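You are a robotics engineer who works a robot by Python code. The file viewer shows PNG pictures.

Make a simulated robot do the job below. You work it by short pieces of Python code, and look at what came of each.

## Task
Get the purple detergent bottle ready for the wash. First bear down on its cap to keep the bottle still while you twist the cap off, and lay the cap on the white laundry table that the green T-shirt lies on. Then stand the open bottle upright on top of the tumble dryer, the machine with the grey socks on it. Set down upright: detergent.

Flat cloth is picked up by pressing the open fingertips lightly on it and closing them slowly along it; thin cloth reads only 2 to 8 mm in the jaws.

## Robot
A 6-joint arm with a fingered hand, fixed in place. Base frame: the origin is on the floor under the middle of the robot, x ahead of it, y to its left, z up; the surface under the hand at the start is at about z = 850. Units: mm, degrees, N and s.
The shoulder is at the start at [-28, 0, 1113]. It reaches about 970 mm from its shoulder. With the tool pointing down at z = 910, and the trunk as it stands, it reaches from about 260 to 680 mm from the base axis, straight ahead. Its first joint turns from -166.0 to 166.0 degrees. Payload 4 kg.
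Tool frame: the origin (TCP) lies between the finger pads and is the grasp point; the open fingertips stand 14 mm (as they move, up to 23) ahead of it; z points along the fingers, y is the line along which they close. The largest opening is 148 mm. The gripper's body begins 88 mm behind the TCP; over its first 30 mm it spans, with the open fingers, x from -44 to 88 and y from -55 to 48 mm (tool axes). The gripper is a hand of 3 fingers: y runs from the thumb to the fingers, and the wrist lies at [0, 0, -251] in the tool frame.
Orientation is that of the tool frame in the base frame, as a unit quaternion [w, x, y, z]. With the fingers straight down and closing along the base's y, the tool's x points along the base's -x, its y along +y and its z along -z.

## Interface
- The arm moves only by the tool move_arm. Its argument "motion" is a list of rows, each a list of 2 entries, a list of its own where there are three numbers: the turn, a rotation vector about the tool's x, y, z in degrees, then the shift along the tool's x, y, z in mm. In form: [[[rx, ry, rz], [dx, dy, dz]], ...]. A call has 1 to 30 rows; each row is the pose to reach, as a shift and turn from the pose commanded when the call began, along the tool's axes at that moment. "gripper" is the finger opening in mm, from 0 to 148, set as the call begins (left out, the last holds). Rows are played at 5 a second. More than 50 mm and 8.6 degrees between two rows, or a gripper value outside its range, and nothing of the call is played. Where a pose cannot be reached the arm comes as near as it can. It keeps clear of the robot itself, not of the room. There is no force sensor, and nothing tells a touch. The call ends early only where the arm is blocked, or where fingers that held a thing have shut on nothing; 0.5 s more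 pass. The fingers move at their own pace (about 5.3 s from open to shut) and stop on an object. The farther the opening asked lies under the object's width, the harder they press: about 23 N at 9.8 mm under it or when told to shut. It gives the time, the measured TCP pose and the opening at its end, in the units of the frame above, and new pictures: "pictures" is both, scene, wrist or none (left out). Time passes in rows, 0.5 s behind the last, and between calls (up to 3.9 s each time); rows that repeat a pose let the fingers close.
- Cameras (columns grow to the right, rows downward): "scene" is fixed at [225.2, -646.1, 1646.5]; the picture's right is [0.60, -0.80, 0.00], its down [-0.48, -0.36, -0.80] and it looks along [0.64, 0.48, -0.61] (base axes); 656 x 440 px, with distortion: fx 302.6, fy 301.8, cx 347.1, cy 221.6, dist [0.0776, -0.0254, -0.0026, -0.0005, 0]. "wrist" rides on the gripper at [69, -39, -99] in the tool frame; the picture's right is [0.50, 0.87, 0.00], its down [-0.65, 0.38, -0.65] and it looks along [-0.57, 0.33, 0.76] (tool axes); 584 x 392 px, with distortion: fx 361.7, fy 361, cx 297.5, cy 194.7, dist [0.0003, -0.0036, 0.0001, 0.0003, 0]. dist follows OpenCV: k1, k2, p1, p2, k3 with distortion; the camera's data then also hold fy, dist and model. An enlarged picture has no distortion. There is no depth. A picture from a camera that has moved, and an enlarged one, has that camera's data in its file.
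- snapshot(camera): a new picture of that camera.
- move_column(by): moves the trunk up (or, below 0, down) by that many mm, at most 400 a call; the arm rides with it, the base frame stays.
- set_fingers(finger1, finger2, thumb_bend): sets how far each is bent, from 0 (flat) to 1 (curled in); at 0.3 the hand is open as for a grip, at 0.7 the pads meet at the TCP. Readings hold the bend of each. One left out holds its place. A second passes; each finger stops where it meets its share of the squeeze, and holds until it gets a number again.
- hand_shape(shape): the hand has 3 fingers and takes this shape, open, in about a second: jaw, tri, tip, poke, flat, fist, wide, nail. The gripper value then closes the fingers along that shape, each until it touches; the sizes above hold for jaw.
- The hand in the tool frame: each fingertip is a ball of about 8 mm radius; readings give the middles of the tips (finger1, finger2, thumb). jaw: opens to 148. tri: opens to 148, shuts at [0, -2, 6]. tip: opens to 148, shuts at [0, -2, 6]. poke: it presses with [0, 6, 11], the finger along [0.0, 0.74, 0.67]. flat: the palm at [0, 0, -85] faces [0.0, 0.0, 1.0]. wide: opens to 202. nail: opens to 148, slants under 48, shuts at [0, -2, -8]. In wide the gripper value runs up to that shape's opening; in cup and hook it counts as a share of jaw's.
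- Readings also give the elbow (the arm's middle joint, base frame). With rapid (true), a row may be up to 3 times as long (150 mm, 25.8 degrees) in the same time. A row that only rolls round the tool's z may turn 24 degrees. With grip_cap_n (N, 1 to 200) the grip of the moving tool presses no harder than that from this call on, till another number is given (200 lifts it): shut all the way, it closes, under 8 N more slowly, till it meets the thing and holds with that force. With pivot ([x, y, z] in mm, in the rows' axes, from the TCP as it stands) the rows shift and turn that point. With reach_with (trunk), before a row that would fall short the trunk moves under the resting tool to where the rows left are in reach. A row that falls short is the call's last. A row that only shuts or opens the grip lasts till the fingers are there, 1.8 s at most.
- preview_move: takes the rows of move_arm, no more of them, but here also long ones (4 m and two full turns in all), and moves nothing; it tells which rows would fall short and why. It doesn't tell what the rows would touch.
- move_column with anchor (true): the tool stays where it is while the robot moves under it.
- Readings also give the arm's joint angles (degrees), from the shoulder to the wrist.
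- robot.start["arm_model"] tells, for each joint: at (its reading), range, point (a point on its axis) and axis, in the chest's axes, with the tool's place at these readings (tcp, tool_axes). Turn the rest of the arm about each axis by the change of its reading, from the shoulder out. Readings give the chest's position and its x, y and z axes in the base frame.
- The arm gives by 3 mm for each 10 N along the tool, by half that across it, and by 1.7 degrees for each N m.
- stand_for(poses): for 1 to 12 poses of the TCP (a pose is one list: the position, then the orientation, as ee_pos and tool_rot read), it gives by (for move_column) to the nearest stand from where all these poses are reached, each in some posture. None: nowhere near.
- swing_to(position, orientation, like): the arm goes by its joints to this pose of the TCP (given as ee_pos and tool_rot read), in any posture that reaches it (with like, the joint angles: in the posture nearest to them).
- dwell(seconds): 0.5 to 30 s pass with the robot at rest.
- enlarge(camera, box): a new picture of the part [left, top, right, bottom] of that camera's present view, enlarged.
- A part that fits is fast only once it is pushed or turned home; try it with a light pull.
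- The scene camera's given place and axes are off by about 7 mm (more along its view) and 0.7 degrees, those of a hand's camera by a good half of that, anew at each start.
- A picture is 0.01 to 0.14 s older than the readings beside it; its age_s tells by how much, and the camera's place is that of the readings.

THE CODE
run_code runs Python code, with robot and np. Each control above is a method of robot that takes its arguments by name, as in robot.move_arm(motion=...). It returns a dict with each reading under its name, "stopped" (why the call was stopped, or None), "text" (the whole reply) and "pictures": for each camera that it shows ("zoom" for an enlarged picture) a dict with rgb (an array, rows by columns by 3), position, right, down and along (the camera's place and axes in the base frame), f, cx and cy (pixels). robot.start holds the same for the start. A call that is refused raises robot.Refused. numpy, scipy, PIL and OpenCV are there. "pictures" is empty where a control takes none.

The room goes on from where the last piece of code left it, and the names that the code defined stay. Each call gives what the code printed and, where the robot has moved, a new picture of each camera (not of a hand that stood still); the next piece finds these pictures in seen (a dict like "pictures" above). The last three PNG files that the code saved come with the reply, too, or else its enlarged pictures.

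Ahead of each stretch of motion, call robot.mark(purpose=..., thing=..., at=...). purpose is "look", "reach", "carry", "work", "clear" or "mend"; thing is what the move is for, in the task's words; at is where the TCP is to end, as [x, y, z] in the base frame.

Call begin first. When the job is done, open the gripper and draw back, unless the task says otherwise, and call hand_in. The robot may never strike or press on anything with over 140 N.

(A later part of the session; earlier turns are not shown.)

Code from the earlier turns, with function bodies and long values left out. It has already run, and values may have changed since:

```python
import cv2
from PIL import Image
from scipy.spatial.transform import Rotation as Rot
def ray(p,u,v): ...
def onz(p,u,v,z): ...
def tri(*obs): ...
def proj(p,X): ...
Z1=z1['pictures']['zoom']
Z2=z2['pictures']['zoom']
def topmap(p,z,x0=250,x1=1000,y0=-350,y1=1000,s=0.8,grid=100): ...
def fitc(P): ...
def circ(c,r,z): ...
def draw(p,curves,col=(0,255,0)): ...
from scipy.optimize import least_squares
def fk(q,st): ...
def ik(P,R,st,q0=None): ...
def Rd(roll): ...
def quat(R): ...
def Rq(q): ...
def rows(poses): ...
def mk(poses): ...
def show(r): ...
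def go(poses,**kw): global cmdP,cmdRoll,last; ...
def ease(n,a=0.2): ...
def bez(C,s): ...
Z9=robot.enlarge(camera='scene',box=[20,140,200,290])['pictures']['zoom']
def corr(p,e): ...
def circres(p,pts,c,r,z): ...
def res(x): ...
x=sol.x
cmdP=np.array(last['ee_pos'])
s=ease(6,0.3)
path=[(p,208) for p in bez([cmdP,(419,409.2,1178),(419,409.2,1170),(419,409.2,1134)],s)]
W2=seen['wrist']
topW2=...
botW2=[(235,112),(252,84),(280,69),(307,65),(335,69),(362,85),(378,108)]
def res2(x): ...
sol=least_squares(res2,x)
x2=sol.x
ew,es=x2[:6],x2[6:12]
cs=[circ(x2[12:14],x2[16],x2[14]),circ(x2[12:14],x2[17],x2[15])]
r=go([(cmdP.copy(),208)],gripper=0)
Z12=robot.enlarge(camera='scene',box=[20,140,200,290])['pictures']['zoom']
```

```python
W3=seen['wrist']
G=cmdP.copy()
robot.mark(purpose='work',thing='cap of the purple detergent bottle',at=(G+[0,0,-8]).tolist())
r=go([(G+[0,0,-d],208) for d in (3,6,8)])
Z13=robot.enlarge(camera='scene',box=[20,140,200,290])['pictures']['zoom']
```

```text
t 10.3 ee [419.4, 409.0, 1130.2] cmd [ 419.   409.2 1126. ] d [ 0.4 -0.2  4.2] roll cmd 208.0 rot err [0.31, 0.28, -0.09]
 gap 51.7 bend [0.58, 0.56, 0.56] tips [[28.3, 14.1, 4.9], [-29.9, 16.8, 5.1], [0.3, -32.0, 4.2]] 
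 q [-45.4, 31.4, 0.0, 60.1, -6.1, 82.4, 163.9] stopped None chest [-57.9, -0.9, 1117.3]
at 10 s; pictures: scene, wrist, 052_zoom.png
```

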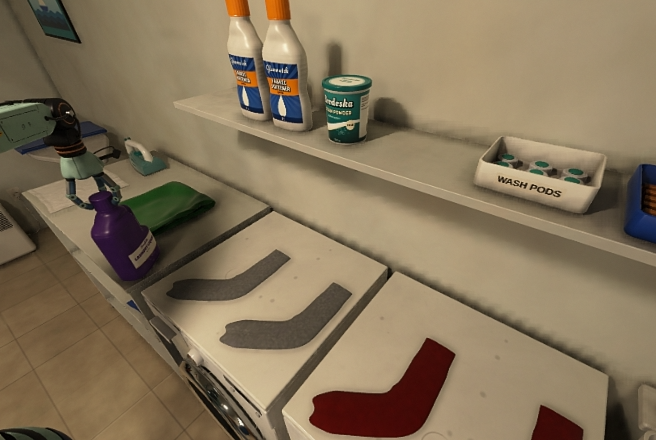

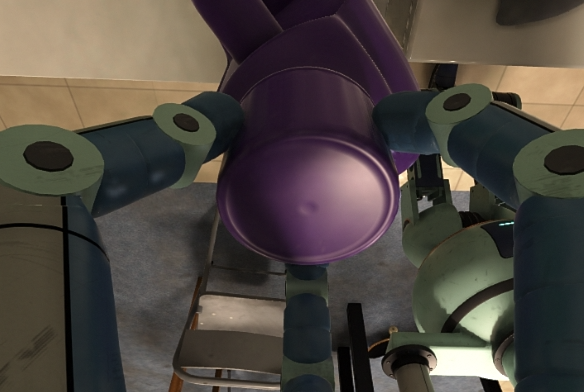

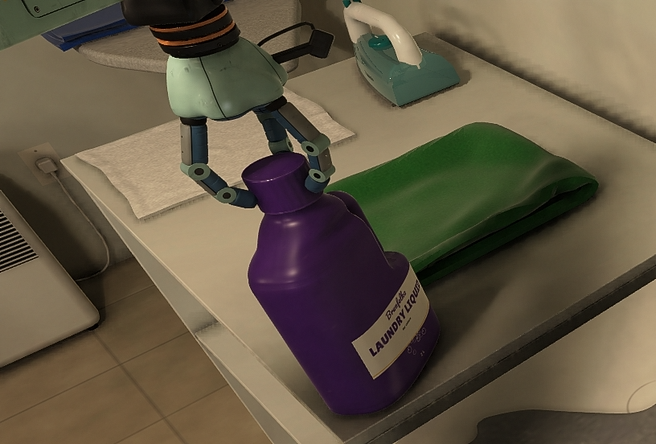

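```python
robot.mark(purpose='work',thing='cap of the purple detergent bottle',at=(G+[0,0,-10]).tolist())
r=go([(G+[0,0,-10],208-a) for a in (1,5,10,16,22)])
Z14=robot.enlarge(camera='scene',box=[20,140,200,290])['pictures']['zoom']
```

```text
t 11.8 ee [417.9, 409.7, 1130.9] cmd [ 419.   409.2 1124. ] d [-1.1  0.5  6.9] roll cmd 186.0 rot err [0.46, -0.02, 1.11]
 gap 52.5 bend [0.59, 0.55, 0.56] tips [[22.7, 18.0, 3.5], [-34.1, 14.9, 5.4], [0.3, -32.0, 4.2]] 
 q [-45.3, 31.4, 0.0, 60.1, -5.6, 82.5, 142.8] stopped None chest [-58.4, -0.8, 1117.2]
at 12 s; pictures: scene, wrist, 055_zoom.png
```

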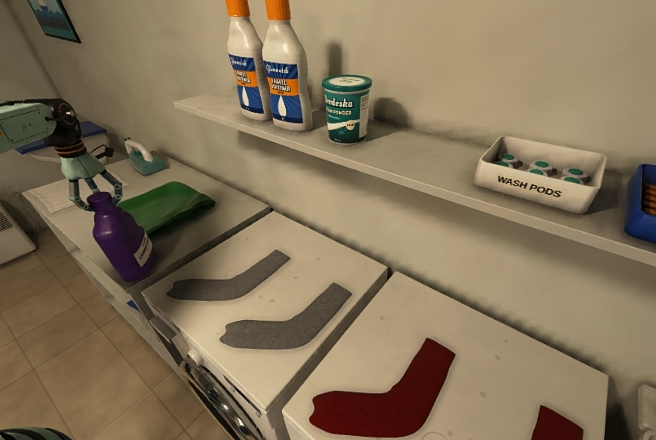

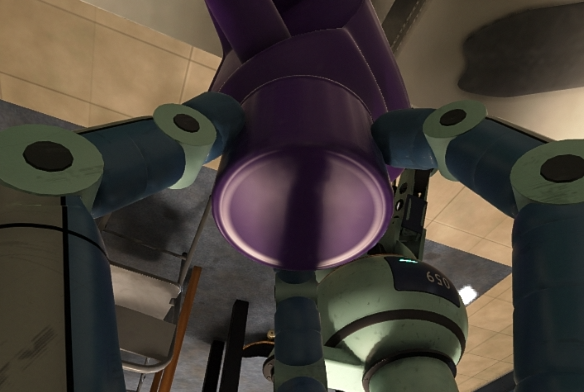

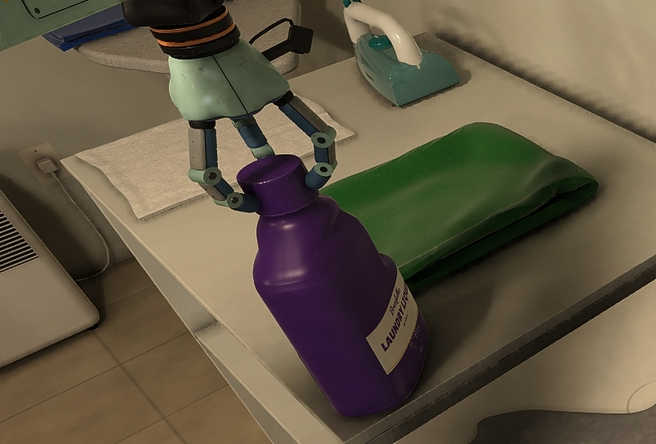

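```python
W4=seen['wrist'];S4=seen['scene']
print(last['text'])
Z15=robot.enlarge(camera='scene',box=[75,185,175,290])['pictures']['zoom']
Z16=robot.enlarge(camera='wrist',box=[130,50,470,280])['pictures']['zoom']
a=Z12['rgb'][130:430,220:470];b=Z14['rgb'][130:430,220:470]
m=((a.astype(float)+b)/2).astype(np.uint8)
im=np.hstack([a,b,m]);im=np.clip(255*(im/255.)**.6,0,255).astype(np.uint8)
Image.fromarray(im).resize((1500,600),Image.BICUBIC).save('m1.png')
Image.fromarray(np.clip(255*(Z16['rgb']/255.)**.6,0,255).astype(np.uint8)).save('m2.png')
Image.fromarray(np.clip(255*(Z15['rgb']/255.)**.6,0,255).astype(np.uint8)).save('m3.png')
```

```text
time_s: 11.8
ee_pos: [417.9, 409.7, 1130.9]
tool_rot: [-0.004, 0.998, -0.062, 0.0]
finger_gap: 52.5
shape: jaw
bend: [0.59, 0.55, 0.56]
fingertips: [[22.7, 18.0, 3.5], [-34.1, 14.9, 5.4], [0.3, -32.0, 4.2]]
joint angles: [-45.3, 31.4, 0.0, 60.1, -5.6, 82.5, 142.8]
elbow: [172.3, 162.3, 1387.8]
joints allow a turn about the tool's z of: [30.0, -310.0]
trunk travel left (down, up): [-264.0, 53.0]
chest position: [-58.4, -0.8, 1117.2]
chest axes: [[0.9898, 0.0001, -0.1421], [0.0, 1.0, 0.0006], [0.1421, -0.0006, 0.9898]]
at 12 s; pictures: m1.png, m2.png, m3.png
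```

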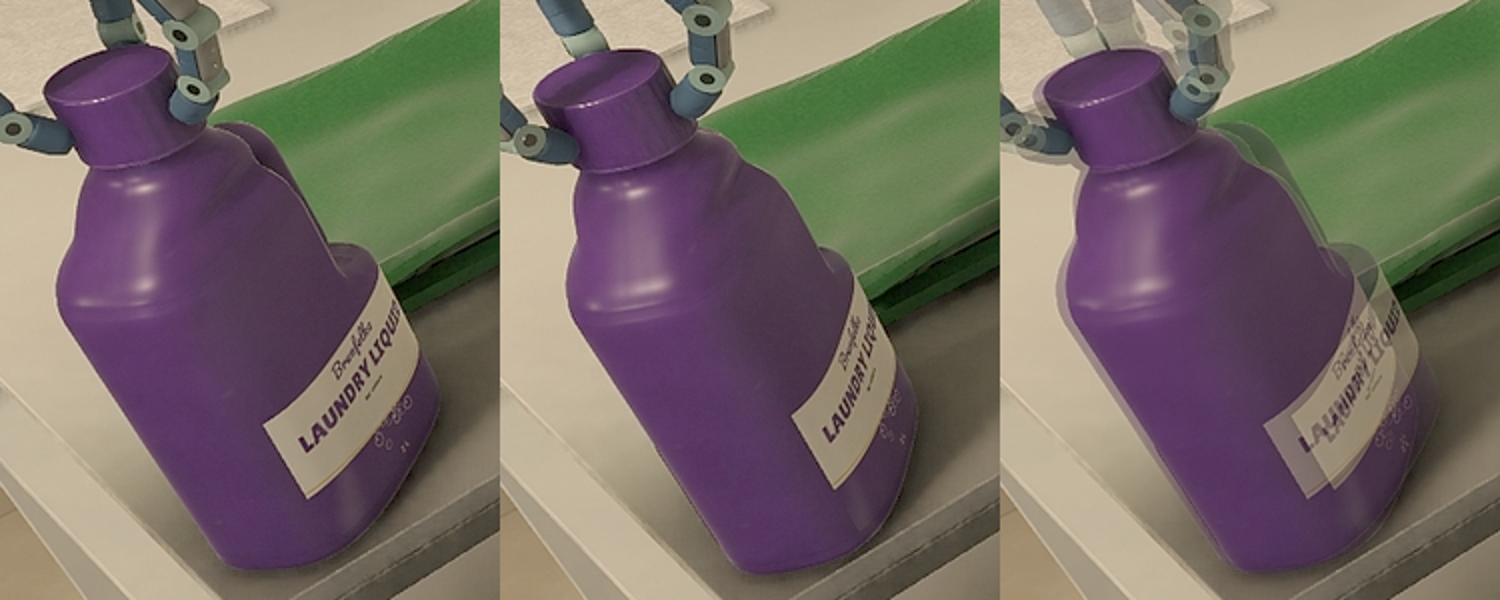

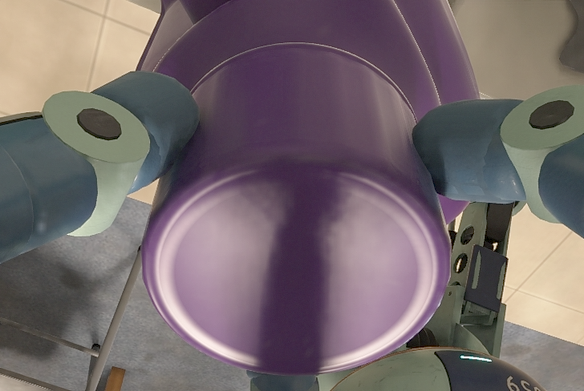

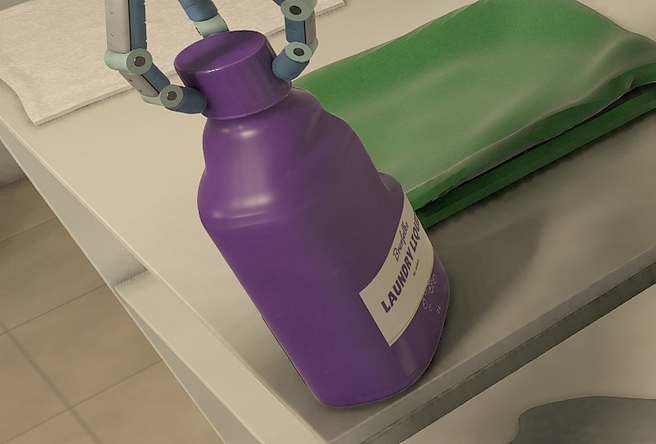

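```python
robot.mark(purpose='work',thing='cap of the purple detergent bottle',at=(G+[4,0.5,-17]).tolist())
r=go([(G+[dx,dy,-d],186) for dx,dy,d in ((1,.2,13),(2,.4,15.5),(2.5,.5,17))])
if r['ee_pos'][2]>1127:
    r=go([(G+[dx,.5,-17],186-a) for dx,a in ((3,3),(3.5,6),(4,9),(4,12))])
Z17=robot.enlarge(camera='scene',box=[20,140,200,290])['pictures']['zoom']
```

```text
t 12.6 ee [419.8, 409.5, 1128.2] cmd [ 421.5  409.7 1117. ] d [-1.7 -0.2 11.2] roll cmd 186.0 rot err [0.46, -0.02, 0.54]
 gap 53.1 bend [0.59, 0.54, 0.56] tips [[22.7, 18.0, 3.5], [-34.1, 14.9, 5.4], [0.3, -32.0, 4.2]] 
 q [-45.1, 31.8, 0.0, 59.8, -5.6, 82.4, 142.1] stopped None chest [-58.4, -1.4, 1118.8]
t 13.8 ee [421.3, 409.6, 1129.5] cmd [ 423.   409.7 1117. ] d [-1.7 -0.1 12.5] roll cmd 174.0 rot err [0.81, -0.07, 1.41]
 gap 53.7 bend [0.62, 0.53, 0.56] tips [[16.9, 21.4, 2.1], [-40.1, 9.3, 3.7], [0.3, -32.0, 4.2]] 
 q [-44.8, 32.0, 0.0, 59.3, -5.0, 82.4, 130.6] stopped None chest [-57.5, -0.1, 1118.4]
at 14 s; pictures: scene, wrist, 061_zoom.png
```

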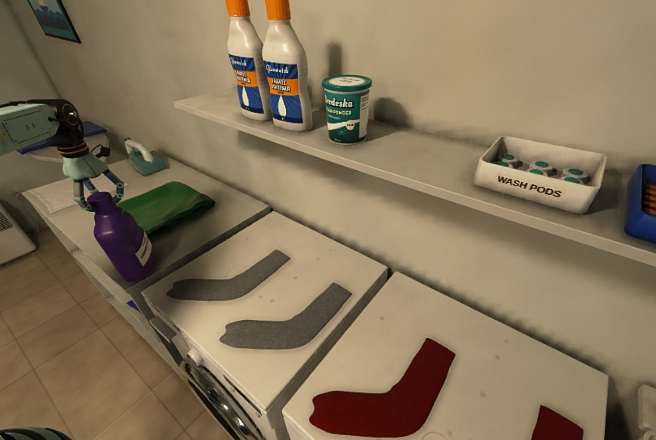

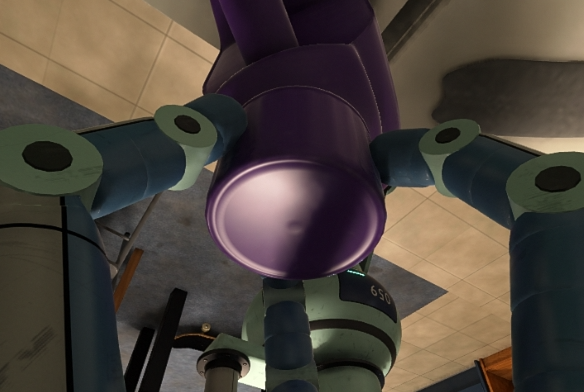

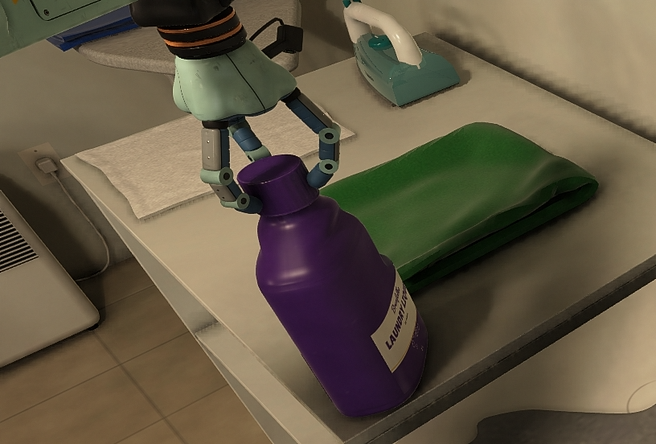

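```python
W5=seen['wrist'];S5=seen['scene']
def gam(a,g=.6): return np.clip(255*(a/255.)**g,0,255).astype(np.uint8)
Z18=robot.enlarge(camera='scene',box=[60,170,210,300])['pictures']['zoom']
Z19=robot.enlarge(camera='scene',box=[85,218,195,292])['pictures']['zoom']
a=Z1['rgb'][170:400,220:440];b=Z18['rgb'][170:400,220:440]
Image.fromarray(gam(np.hstack([a,b]))).resize((1760,920),Image.BICUBIC).save('m1.png')
Image.fromarray(gam(Z19['rgb'])).resize((1312,888),Image.BICUBIC).save('m2.png')
Image.fromarray(gam(np.hstack([W3['rgb'][:300,170:450],W4['rgb'][:300,170:450],W5['rgb'][:300,170:450]]))).resize((1680,600),Image.BICUBIC).save('m3.png')
```

```text
at 14 s; pictures: m1.png, m2.png, m3.png
```

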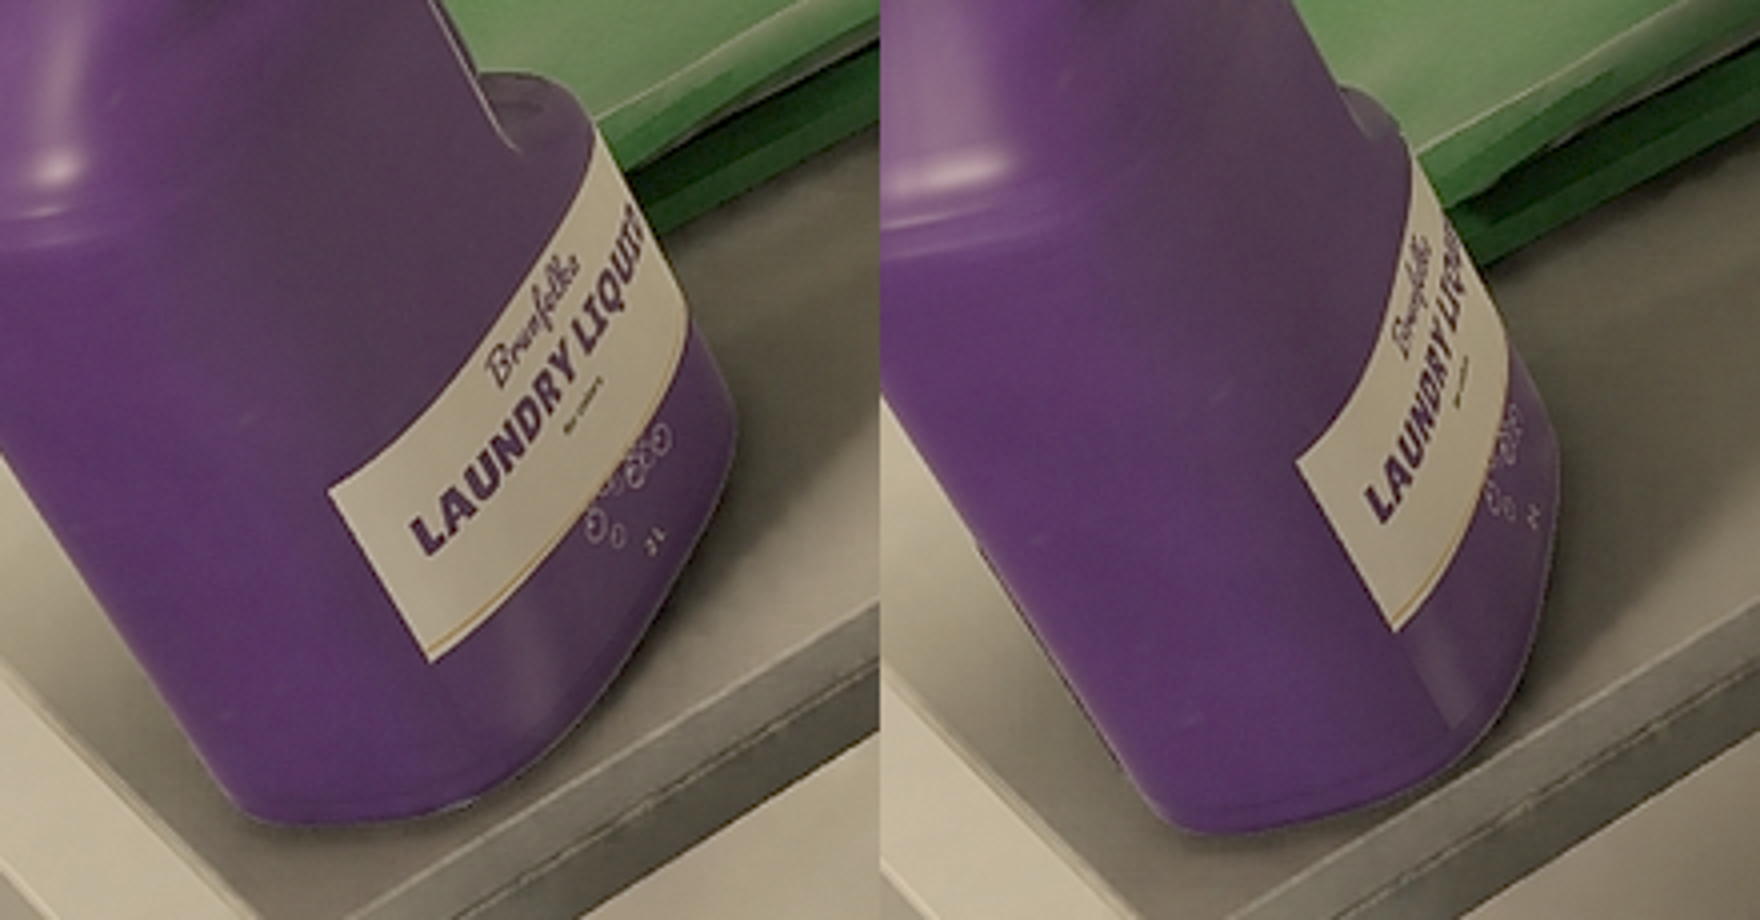

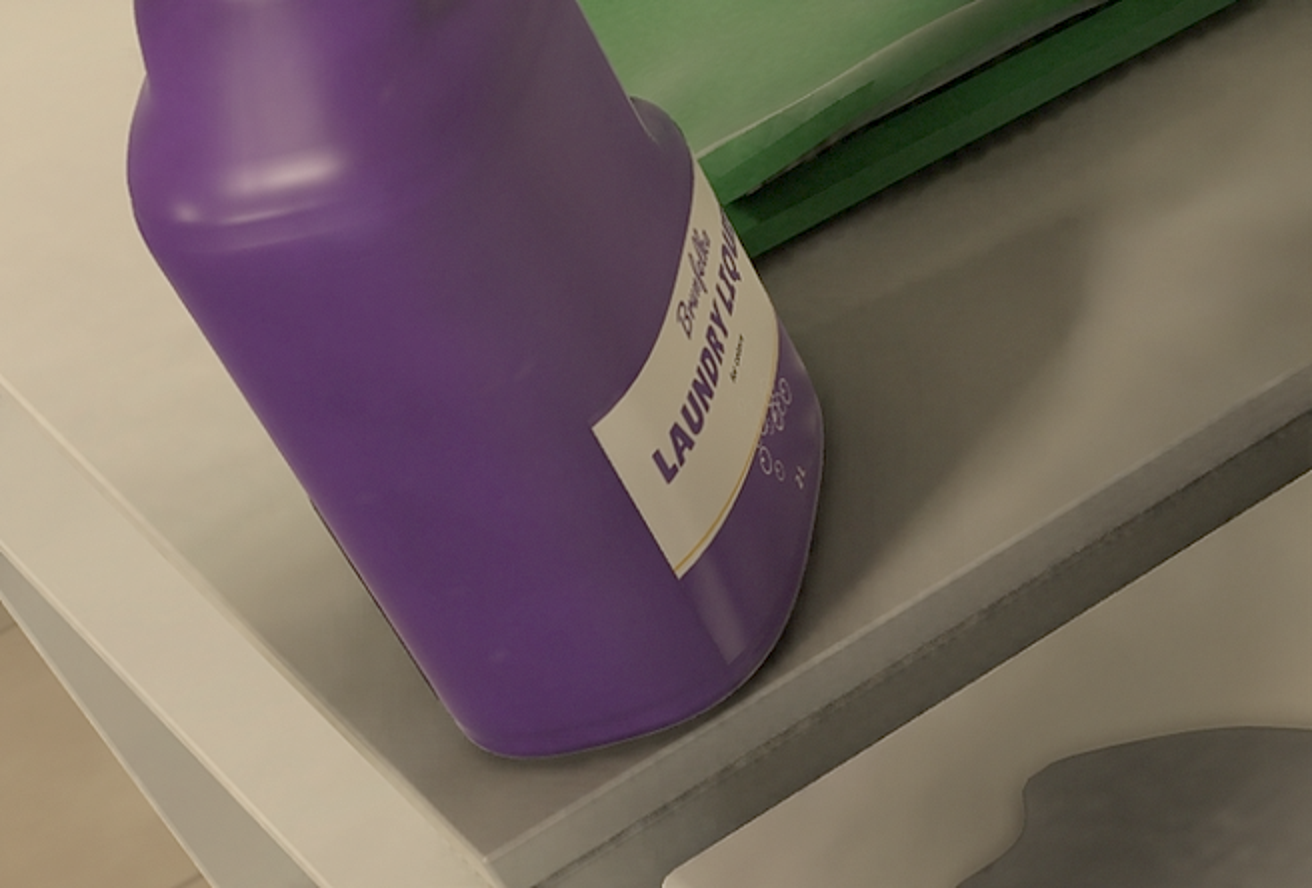

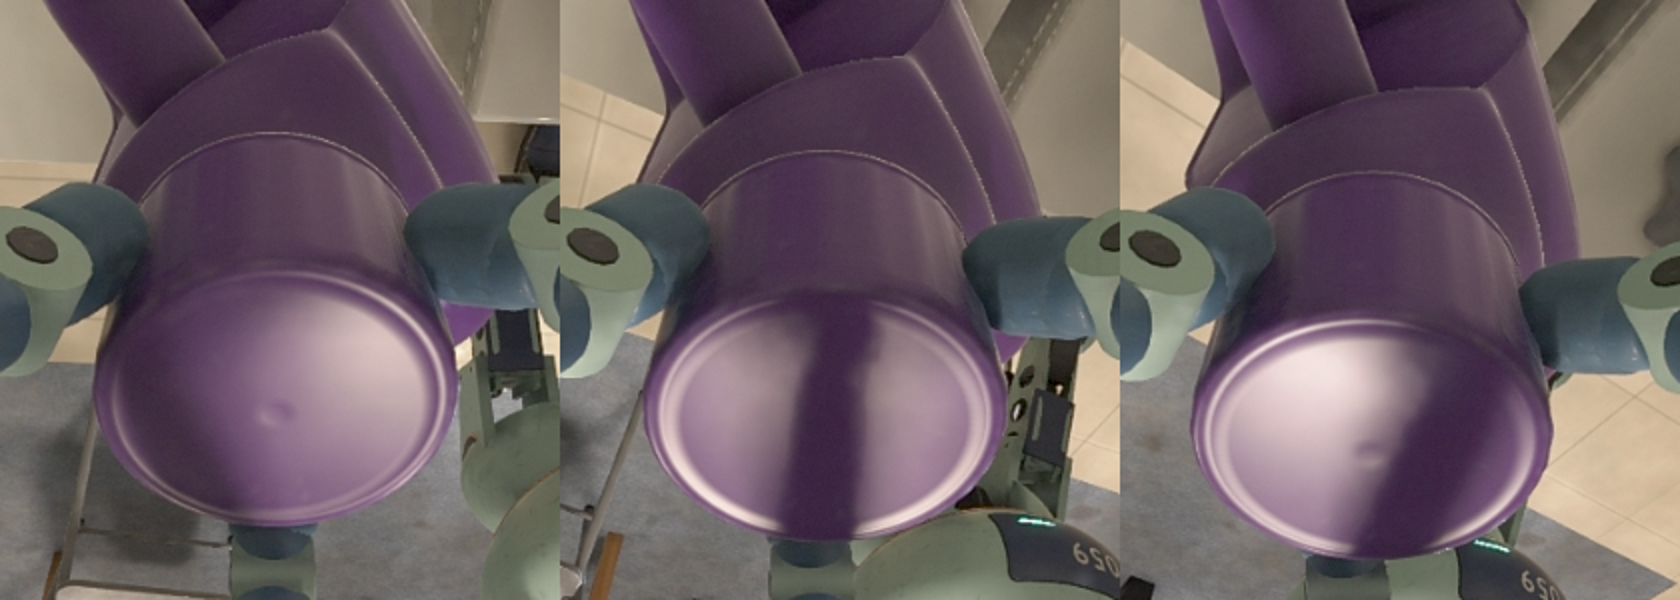

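```python
F=[((329,492),(416,461)),((432,663),(515,633)),((428,556),(502,523)),((655,543),(653,518)),((596,526),(614,497)),((497,388),(525,360)),((574,266),(545,246)),((226,716),(310,720)),((247,421),(332,397))]
F=np.array(F,float);F=(F+.5)/4-.5+[220,170]
cZ1,cZ2,cZ18,cW5=corr(Z1,es),corr(Z2,ew),corr(Z18,es),corr(W5,ew)
print(tri((cZ1,*F[0,0]),(cZ2,328,111)),tri((cZ1,*F[1,0]),(cZ2,305,81)))
t5=(np.array([(1191,430),(1205,485),(1260,535),(1350,557),(1450,543),(1520,500),(1551,435),(1520,365),(1440,320),(1360,308),(1270,325),(1210,372)])-[1120,0]+.5)/2-.5+[170,0]
b5=(np.array([(1270,210),(1310,182),(1370,171),(1430,182),(1480,212),(1512,255)])-[1120,0]+.5)/2-.5+[170,0]
f=lambda x:np.r_[circres(cW5,t5,x[:2],27.94,x[2]),circres(cW5,b5,x[:2],28.86,x[2]-39.86)]
cc=least_squares(f,[414,409,1148]);print('cap now',cc.x,cc.cost)
basepts=np.array([[344.84,397.69],[356.41,371.49],[385.06,353.08],[436.3,372.94],[483.2,412.37],[344.73,387.56],[371.65,350.59],[418.13,357.37],[471.15,401.48]])
C0=np.array([419.08,409.26,1148.2])
def se(P,sh):
    off,th,a,b,n=sh;u=np.array([np.cos(np.radians(th)),np.sin(np.radians(th))]);v=np.array([-u[1],u[0]])
    d=P[:,:2]-(C0[:2]+off*u);k=(np.abs(d@u/a)**n+np.abs(d@v/b)**n)**(1/n)
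    return (1-1/k)*np.linalg.norm(d,axis=1)
rs=[ray(cZ1,*q) for q in F[:,0]]
def rf(x):
    P=np.array([o+d*t for (o,d),t in zip(rs,x[11:])]);R=Rot.from_rotvec(np.radians([x[0],x[1],0])).as_matrix()@Rot.from_euler('z',x[2],degrees=True).as_matrix()
    Q=(P-C0)@R.T+C0+x[3:6]
    return np.r_[(proj(cZ18,Q)-F[:,1]).ravel()/.5,se(P,x[6:11])/1.5,se(basepts,x[6:11])/5,(P[0,:2]-P[1,:2])/.5,(C0+x[3:6]-cc.x)/.8,(x[10]-2.8)/.4,(x[8]-88)/10,(x[9]-52)/8,
        (proj(cZ2,P[:2])-[(328,111),(305,81)]).ravel()/3]
s2=least_squares(rf,np.r_[0,0,18,0,0,0,20,45,88,52,2.8,[1270]*9]);print(s2.x,s2.cost);print(np.sqrt(np.diag(np.linalg.inv(s2.jac.T@s2.jac))))
print(np.array([o+d*t for (o,d),t in zip(rs,s2.x[11:])]))
```

```text
(array([387.03, 337.36, 965.83]), [0.0, 0.0]) (array([387.79, 337.24, 908.41]), [0.5, 0.5])
cap now [ 414.04  409.35 1147.88] 8.622718282194883
[  -0.24   -0.57   15.89   -4.77    0.35    0.02   -0.79   40.06   77.03
   43.25    3.   1215.94 1249.63 1237.11 1308.68 1283.91 1247.19 1278.19
 1269.07 1203.12] 11.492841491684034
[0.25 0.26 0.61 0.66 0.7  0.54 6.41 2.28 6.5  1.7  0.3  2.53 2.6  2.88
 4.26 3.66 3.04 3.91 3.11 2.58]
[[387.81 341.78 962.78]
 [388.09 341.88 904.86]
 [398.96 343.96 931.53]
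 [450.99 380.81 873.41]
 [438.5  369.1  896.14]
 [432.83 363.7  951.03]
 [467.23 394.42 951.35]
 [350.61 369.05 901.31]
 [381.55 344.7  988.65]]
at 14 s; pictures: none, as the robot has not moved
```

```python
def cen(r):
    T=np.array(r['fingertips']);c,rad,_=fitc(T);return np.array(r['ee_pos'])+Rq(r['tool_rot'])@np.r_[c,T[:,2].mean()],c,rad
robot.mark(purpose='work',thing='cap of the purple detergent bottle',at=(G+[10,1.5,-24]).tolist())
r=go([(G+[dx,dy,-d],174) for dx,dy,d in ((5.5,.5,20),(6.5,.5,22.5),(7,.5,24))]);print(cen(r))
if r['ee_pos'][2]>1124:
    r=go([(G+[dx,dy,-24],174-a) for dx,dy,a in ((8,.7,3),(9,1,6),(10,1.5,9))]);print(cen(r))
Z20=robot.enlarge(camera='scene',box=[20,140,200,290])['pictures']['zoom']
```

```text
t 14.5 ee [422.6, 408.6, 1127.5] cmd [ 426.   409.7 1110. ] d [-3.4 -1.1 17.5] roll cmd 174.0 rot err [1.16, -0.28, 1.19]
 gap 54.3 bend [0.62, 0.53, 0.56] tips [[16.3, 21.7, 2.4], [-40.1, 9.3, 3.7], [0.1, -31.2, 4.1]] 
 q [-44.6, 32.4, 0.0, 58.9, -4.7, 82.4, 130.1] stopped None chest [-60.1, -2.4, 1119.1]
(array([ 414.06,  407.56, 1124.14]), array([-8.58,  0.39]), np.float64(32.8))
t 15.4 ee [425.8, 411.5, 1126.1] cmd [ 429.   410.7 1110. ] d [-3.2  0.8 16.1] roll cmd 165.0 rot err [1.39, -0.05, 1.56]
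 gap 54.3 bend [0.64, 0.52, 0.56] tips [[10.8, 22.5, 1.0], [-44.0, 6.3, 3.7], [0.1, -31.2, 4.1]] 
 q [-44.4, 33.0, 0.0, 57.9, -4.6, 82.8, 121.3] stopped None chest [-60.1, -2.3, 1118.9]
(array([ 413.82,  409.59, 1123.2 ]), array([-12.09,  -0.86]), np.float64(32.7))
at 15 s; pictures: scene, wrist, 067_zoom.png
```

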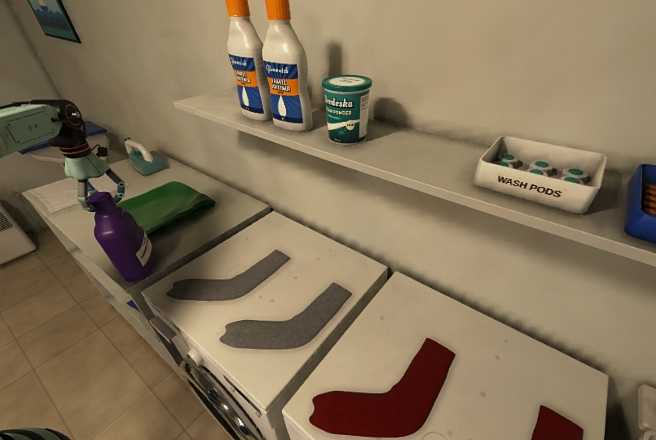

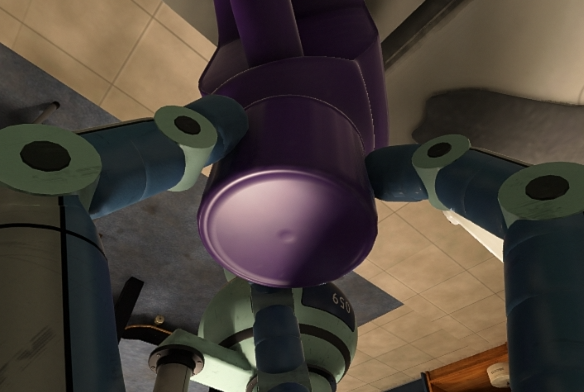

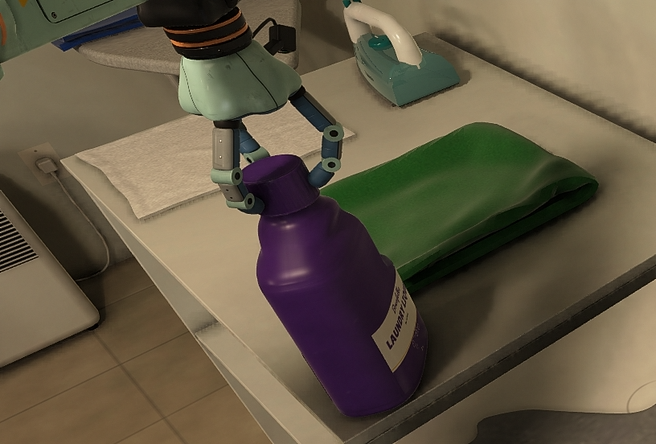

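```python
W6=seen['wrist']
robot.mark(purpose='work',thing='cap of the purple detergent bottle',at=(G+[13,5.5,-24]).tolist())
r=go([(G+[dx,dy,-24],165-a) for dx,dy,a in ((11,2.4,3),(11.8,3.4,6),(12.5,4.4,9),(13,5.5,12))]);print(cen(r))
Z21=robot.enlarge(camera='scene',box=[20,140,200,290])['pictures']['zoom']
```

```text
t 16.4 ee [428.3, 412.7, 1126.9] cmd [ 432.   414.7 1110. ] d [-3.7 -2.  16.9] roll cmd 153.0 rot err [1.25, -0.29, 1.57]
 gap 54.4 bend [0.64, 0.52, 0.56] tips [[10.2, 24.6, 0.2], [-45.4, 5.8, 3.3], [-0.2, -29.5, 3.7]] 
 q [-44.3, 34.3, 0.0, 55.7, -4.6, 84.2, 109.0] stopped None chest [-59.9, -2.8, 1119.0]
(array([ 417.13,  406.37, 1124.55]), array([-12.79,   0.97]), np.float64(33.0))
at 16 s; pictures: scene, wrist, 070_zoom.png
```

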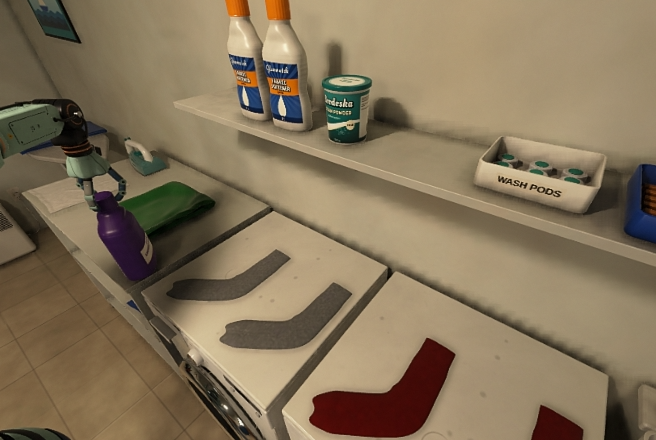

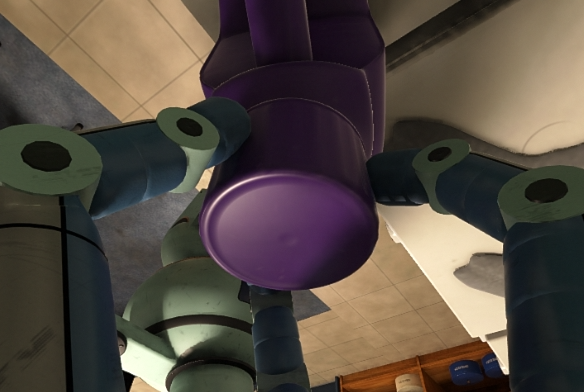

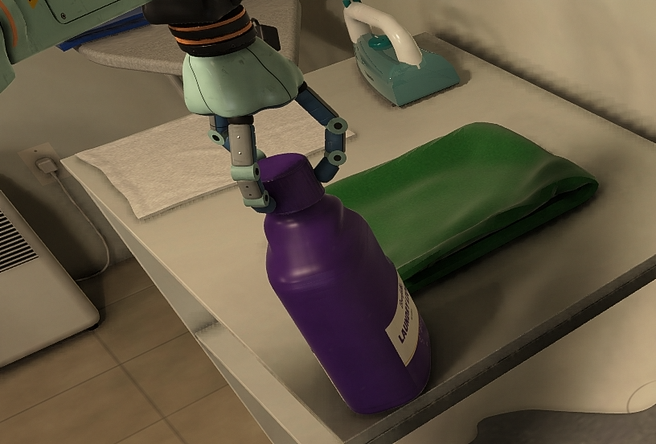

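```python
robot.mark(purpose='mend',thing='purple detergent bottle',at=G.tolist())
path=[((429.5,412.3,1115),158),((426,410,1122),165),((422.5,408.8,1128),173),((419.5,408.6,1131),181),((418.5,409,1132),190),((418.5,409.5,1132),199),((418.5,409.8,1132),206),((418.5,409.8,1132),209)]
r=go(path);print(cen(r))
Z22=robot.enlarge(camera='scene',box=[20,140,200,290])['pictures']['zoom']
```

```text
t 18.5 ee [417.9, 411.1, 1130.0] cmd [ 418.5  409.8 1132. ] d [-0.6  1.3 -2. ] roll cmd 209.0 rot err [0.47, -0.0, -0.15]
 gap 52.6 bend [0.6, 0.54, 0.56] tips [[19.0, 19.7, 4.5], [-38.2, 10.9, 5.6], [-0.4, -31.4, 5.5]] 
 q [-45.4, 31.2, 0.0, 60.3, -5.8, 82.3, 164.8] stopped None chest [-57.1, 0.0, 1117.9]
(array([ 411.29,  414.27, 1124.8 ]), array([-7.32,  0.46]), np.float64(32.6))
at 18 s; pictures: scene, wrist, 073_zoom.png
```

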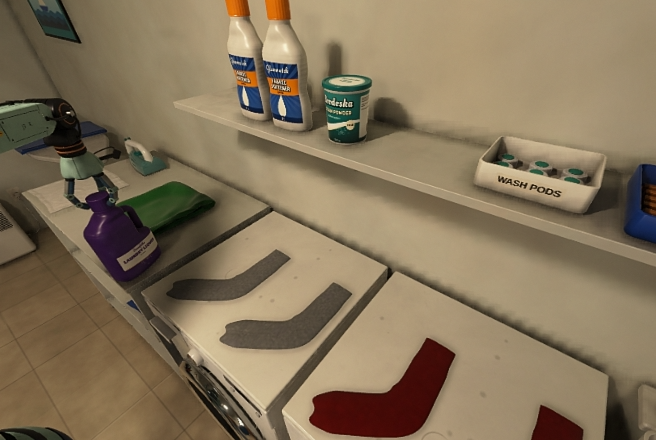

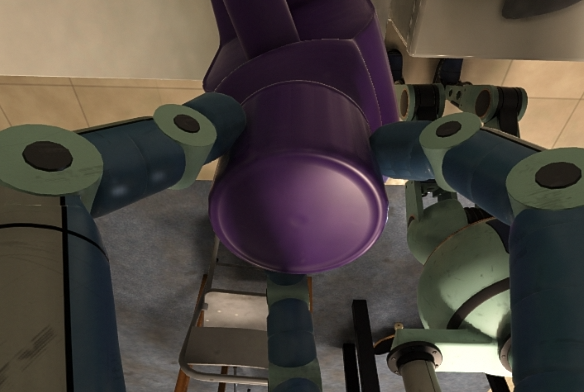

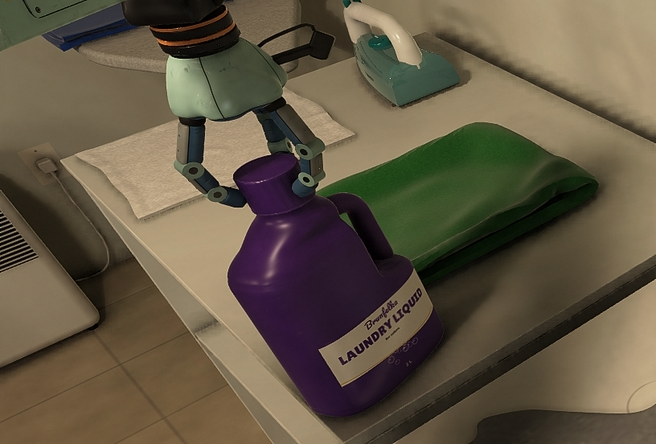

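```python
W7=seen['wrist']
Z23=robot.enlarge(camera='scene',box=[60,170,210,300])['pictures']['zoom']
# dense model of the label side, taken from the first picture, to track the bottle's pose
sh=s2.x[6:11]
mask=np.zeros(Z1['rgb'].shape[:2],np.uint8)
poly=(np.array([(305,490),(430,690),(560,610),(670,570),(690,430),(660,300),(590,160),(480,290)])/4+[220,170]).astype(np.int32)
cv2.fillPoly(mask,[poly],1);vv,uu=np.nonzero(mask)
D=np.array([ray(cZ1,u,v)[1] for u,v in zip(uu,vv)]);O=cZ1['position']
ts=np.arange(1150,1400,.25);TT=[]
for d in D:
    k=se(O+ts[:,None]*d,sh);i=np.nonzero(k<0)[0];TT.append(ts[i[0]] if len(i) else np.nan)
TT=np.array(TT);ok=~np.isnan(TT);MP=(O+TT[:,None]*D)[ok];uu,vv=uu[ok],vv[ok]
from scipy.ndimage import map_coordinates,gaussian_filter
def track(Z,yaw0,cap):
    cZ=corr(Z,es);best=None
    for y0 in (yaw0-5,yaw0,yaw0+5):
        x=np.r_[0,0,y0,np.array(cap[:2])-C0[:2]]
        for sg in (4,2,.9):
            I0=gaussian_filter(Z1['rgb'][...,1].astype(float),sg)[vv,uu];I=gaussian_filter(Z['rgb'][...,1].astype(float),sg)
            def f(x):
                R=Rot.from_rotvec(np.radians([x[0],x[1],0])).as_matrix()@Rot.from_euler('z',x[2],degrees=True).as_matrix()
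                uv=proj(cZ,(MP-C0)@R.T+C0+[x[3],x[4],0]);v=map_coordinates(I,[uv[:,1],uv[:,0]],order=1)
                return np.r_[((v-v.mean())/v.std()-(I0-I0.mean())/I0.std()),(C0[:2]+x[3:5]-cap[:2])/.3]
            s=least_squares(f,x,diff_step=None);x=s.x
        if best is None or s.cost<best.cost: best=s
    print('tilt xy, yaw, cap shift',best.x,'cost',round(best.cost,1));return best.x
track(Z18,16,np.array([414.04,409.35]))
track(Z23,-16,cen(last)[0]);track(Z21,26,np.array([417.13,406.37]));track(Z20,16,np.array([413.82,409.59]));track(Z14,13,np.array([414.2,409.5]))
```

```text
tilt xy, yaw, cap shift [-0.16 -0.4  16.   -3.98 -0.27] cost 173.8
tilt xy, yaw, cap shift [ -0.08   0.13 -17.32  -7.8    4.84] cost 65.0
tilt xy, yaw, cap shift [ 0.16 -0.85 22.83 -0.12 -2.98] cost 435.6
tilt xy, yaw, cap shift [-0.2  -0.46 16.41 -4.08 -0.31] cost 178.8
tilt xy, yaw, cap shift [-0.02 -0.32 12.74 -4.31  0.1 ] cost 103.6
at 18 s; pictures: 075_zoom.png
```

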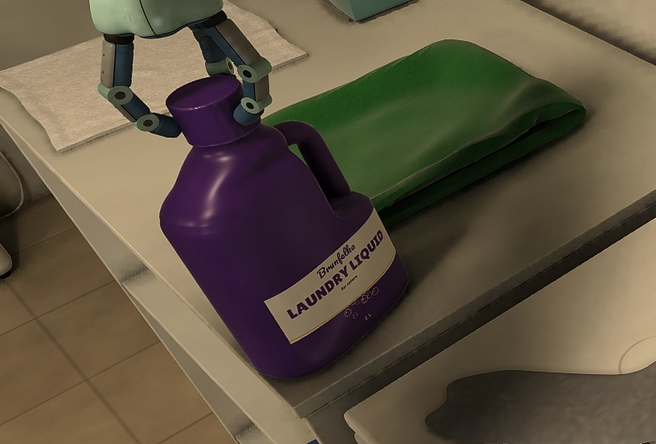

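```python
G2=cmdP.copy();CAP=cen(last)[0][:2].copy()
def pr(d): return G2+np.array([0.145*d,0.085*d,-d])
robot.mark(purpose='work',thing='cap of the purple detergent bottle',at=pr(34).tolist())
r=go([(pr(d),209) for d in (6,13,20,25)]);print(cen(r))
if r['ee_pos'][2]>1123:
    r=go([(pr(d),209) for d in (29,32,34)]);print(cen(r))
Z24=robot.enlarge(camera='scene',box=[60,170,210,300])['pictures']['zoom']
track(Z24,-17,cen(last)[0]);
```

```text
t 19.5 ee [419.5, 411.9, 1127.2] cmd [ 422.12  411.93 1107.  ] d [-2.62 -0.03 20.2 ] roll cmd 209.0 rot err [0.83, -0.45, 0.18]
 gap 55.2 bend [0.61, 0.54, 0.56] tips [[20.1, 20.6, 3.1], [-38.4, 13.7, 4.3], [1.0, -30.6, 4.5]] 
 q [-45.1, 32.1, 0.0, 59.7, -5.1, 81.9, 164.7] stopped None chest [-60.2, -2.0, 1118.5]
(array([ 412.29,  414.08, 1123.27]), array([-7.32,  1.67]), np.float64(33.3))
t 20.3 ee [418.7, 411.0, 1125.8] cmd [ 423.43  412.69 1098.  ] d [-4.73 -1.69 27.8 ] roll cmd 209.0 rot err [1.25, -0.68, 0.32]
 gap 57.4 bend [0.61, 0.54, 0.55] tips [[19.7, 20.7, 1.9], [-38.1, 14.2, 2.7], [0.6, -30.4, 2.6]] 
 q [-45.0, 32.2, 0.0, 59.9, -4.9, 81.3, 164.7] stopped None chest [-61.1, -2.8, 1117.9]
(array([ 411.38,  413.2 , 1123.45]), array([-7.43,  1.72]), np.float64(33.1))
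tilt xy, yaw, cap shift [  0.15   0.09 -17.68  -7.71   4.1 ] cost 68.4
at 20 s; pictures: scene, wrist, 078_zoom.png
```

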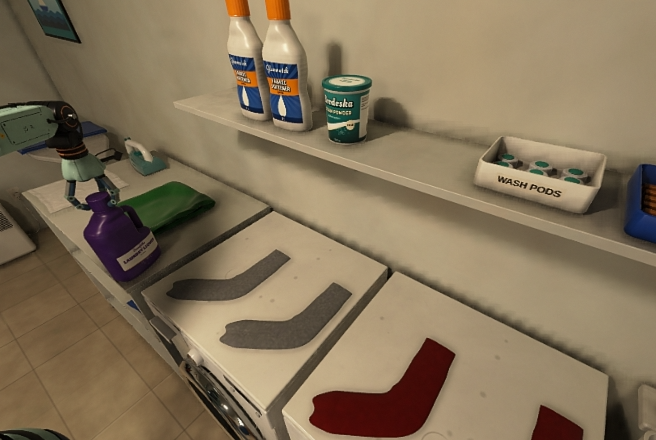

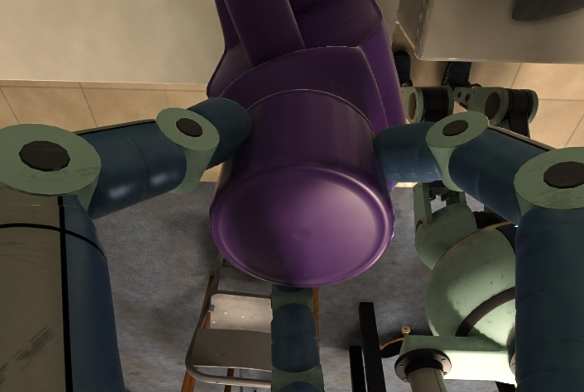

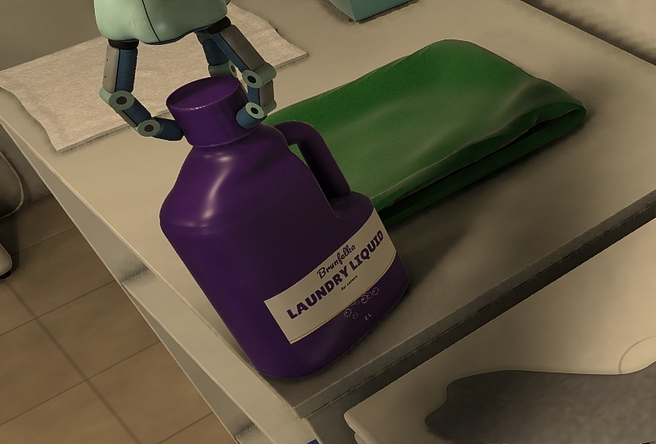

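```python
def about(roll,c,z,d):
    p=np.r_[CAP,0]-Rd(roll)@np.r_[c,0]-np.r_[d,0];p[2]=z;return p,roll
d0=CAP-(cmdP+Rd(209)@[-7.43,1.72,0])[:2]+[0,-.7];print(d0)
path=[about(209-a,(cx,1.5),1098,d0) for a,cx in ((3,-8),(7,-9.7),(11,-11.4),(15,-12.8),(19,-13.6),(23,-14))]
robot.mark(purpose='work',thing='cap of the purple detergent bottle',at=path[-1][0].tolist())
r=go(path);print(cen(r))
Z25=robot.enlarge(camera='scene',box=[60,170,210,300])['pictures']['zoom']
track(Z25,-14,cen(last)[0]);
```

```text
[-4.81 -1.22]
t 21.9 ee [426.4, 413.1, 1123.3] cmd [ 430.18  415.52 1098.  ] d [-3.78 -2.42 25.3 ] roll cmd 186.0 rot err [1.68, -0.78, 1.22]
 gap 55.5 bend [0.65, 0.52, 0.56] tips [[8.8, 25.7, -0.5], [-46.1, 5.7, 1.7], [0.0, -29.5, 2.3]] 
 q [-44.3, 33.6, 0.0, 57.6, -3.9, 82.4, 141.7] stopped None chest [-60.8, -2.7, 1117.8]
(array([ 413.11,  413.89, 1122.29]), array([-13.26,   0.92]), np.float64(33.2))
tilt xy, yaw, cap shift [ -0.01   0.46 -17.08  -6.54   4.54] cost 69.9
at 22 s; pictures: scene, wrist, 081_zoom.png
```

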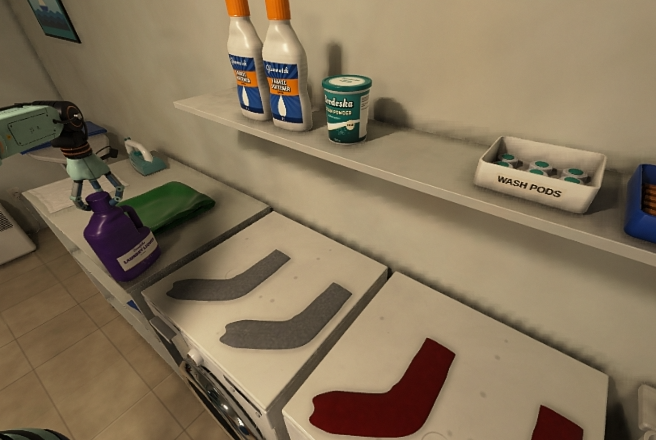

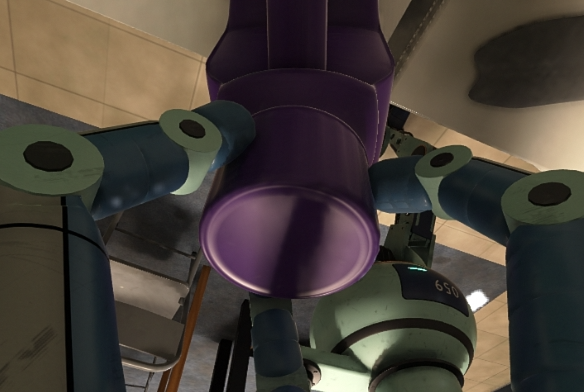

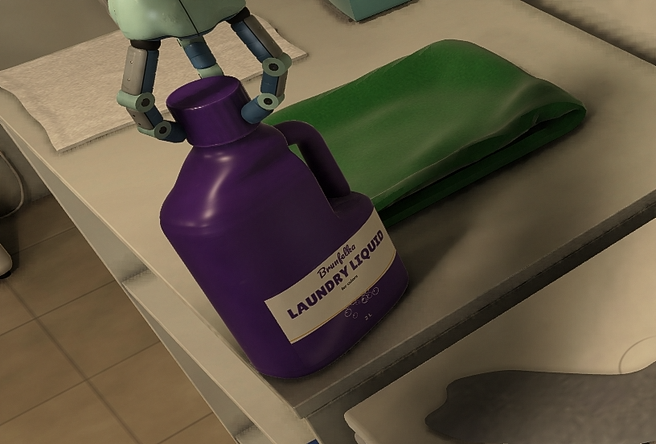

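```python
d0=np.array([-4.0,-2.0])
path=[about(186-a,(cx,1.0),1098,d0) for a,cx in ((4,-13.3),(9,-13.2),(14,-13),(19,-12.8),(25,-12.6),(30,-12.5))]
robot.mark(purpose='work',thing='cap of the purple detergent bottle',at=path[-1][0].tolist())
r=go(path);print(cen(r))
Z26=robot.enlarge(camera='scene',box=[60,170,210,300])['pictures']['zoom']
track(Z26,-14,cen(last)[0]);
```

```text
t 23.5 ee [421.6, 419.5, 1124.8] cmd [ 426.3   422.26 1098.  ] d [-4.7  -2.76 26.8 ] roll cmd 156.0 rot err [1.18, -0.57, 0.35]
 gap 55.7 bend [0.64, 0.52, 0.56] tips [[12.8, 23.8, 0.0], [-43.7, 8.5, 2.7], [0.0, -29.5, 2.3]] 
 q [-45.2, 34.9, 0.0, 55.3, -4.6, 84.3, 111.8] stopped None chest [-60.8, -3.0, 1117.8]
(array([ 411.65,  413.6 , 1123.22]), array([-11.47,   1.44]), np.float64(33.0))
tilt xy, yaw, cap shift [  0.06   0.13 -17.34  -7.5    4.4 ] cost 63.6
at 23 s; pictures: scene, wrist, 084_zoom.png
```

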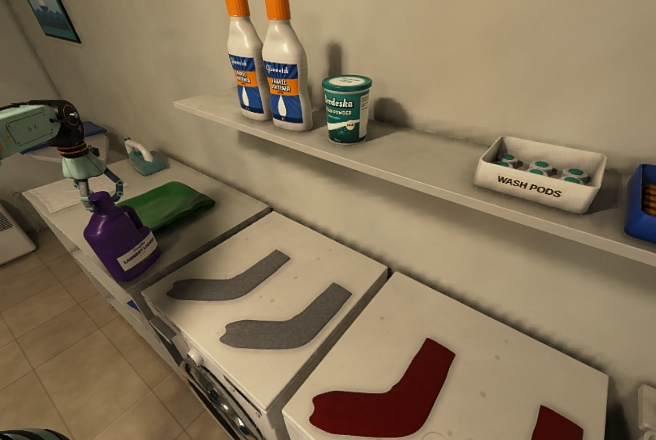

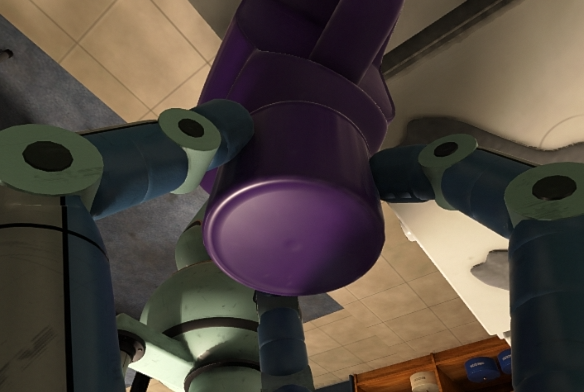

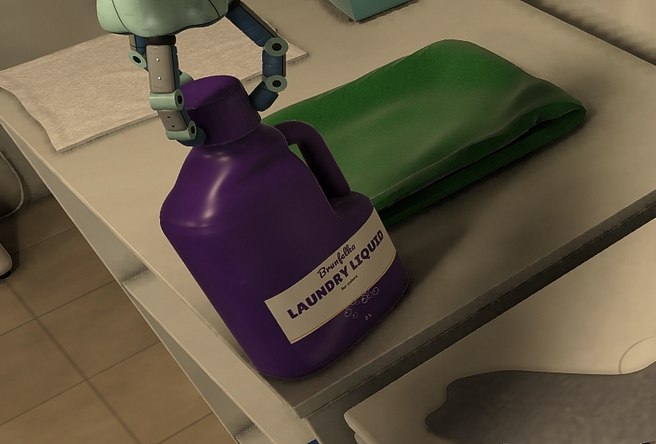

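```python
A=np.cumsum([6,10,14,15,15,15,15,14,10,6]);path=[]
for a in A:
    k=min(1,a/75)
    path.append(about(156-a,(-11.3+2*k,1.3-.6*k),1098+20*k,np.array([-4.5,-2.6])*(1-k)+k*np.array([-1.6,-.8])))
robot.mark(purpose='work',thing='cap of the purple detergent bottle',at=path[-1][0].tolist())
r=go(path);print(cen(r))
Z27=robot.enlarge(camera='scene',box=[60,170,210,300])['pictures']['zoom']
track(Z27,-14,cen(last)[0]);
```

```text
Traceback (most recent call last):
  File "code26", line 7, in <module>
    r=go(path);print(cen(r))
  File "code7", line 12, in go
    r=robot.move_arm(motion=mk(poses),**kw)
Refused: row 2 steps farther than a row can; nothing moved
at 23 s; pictures: scene, wrist
```

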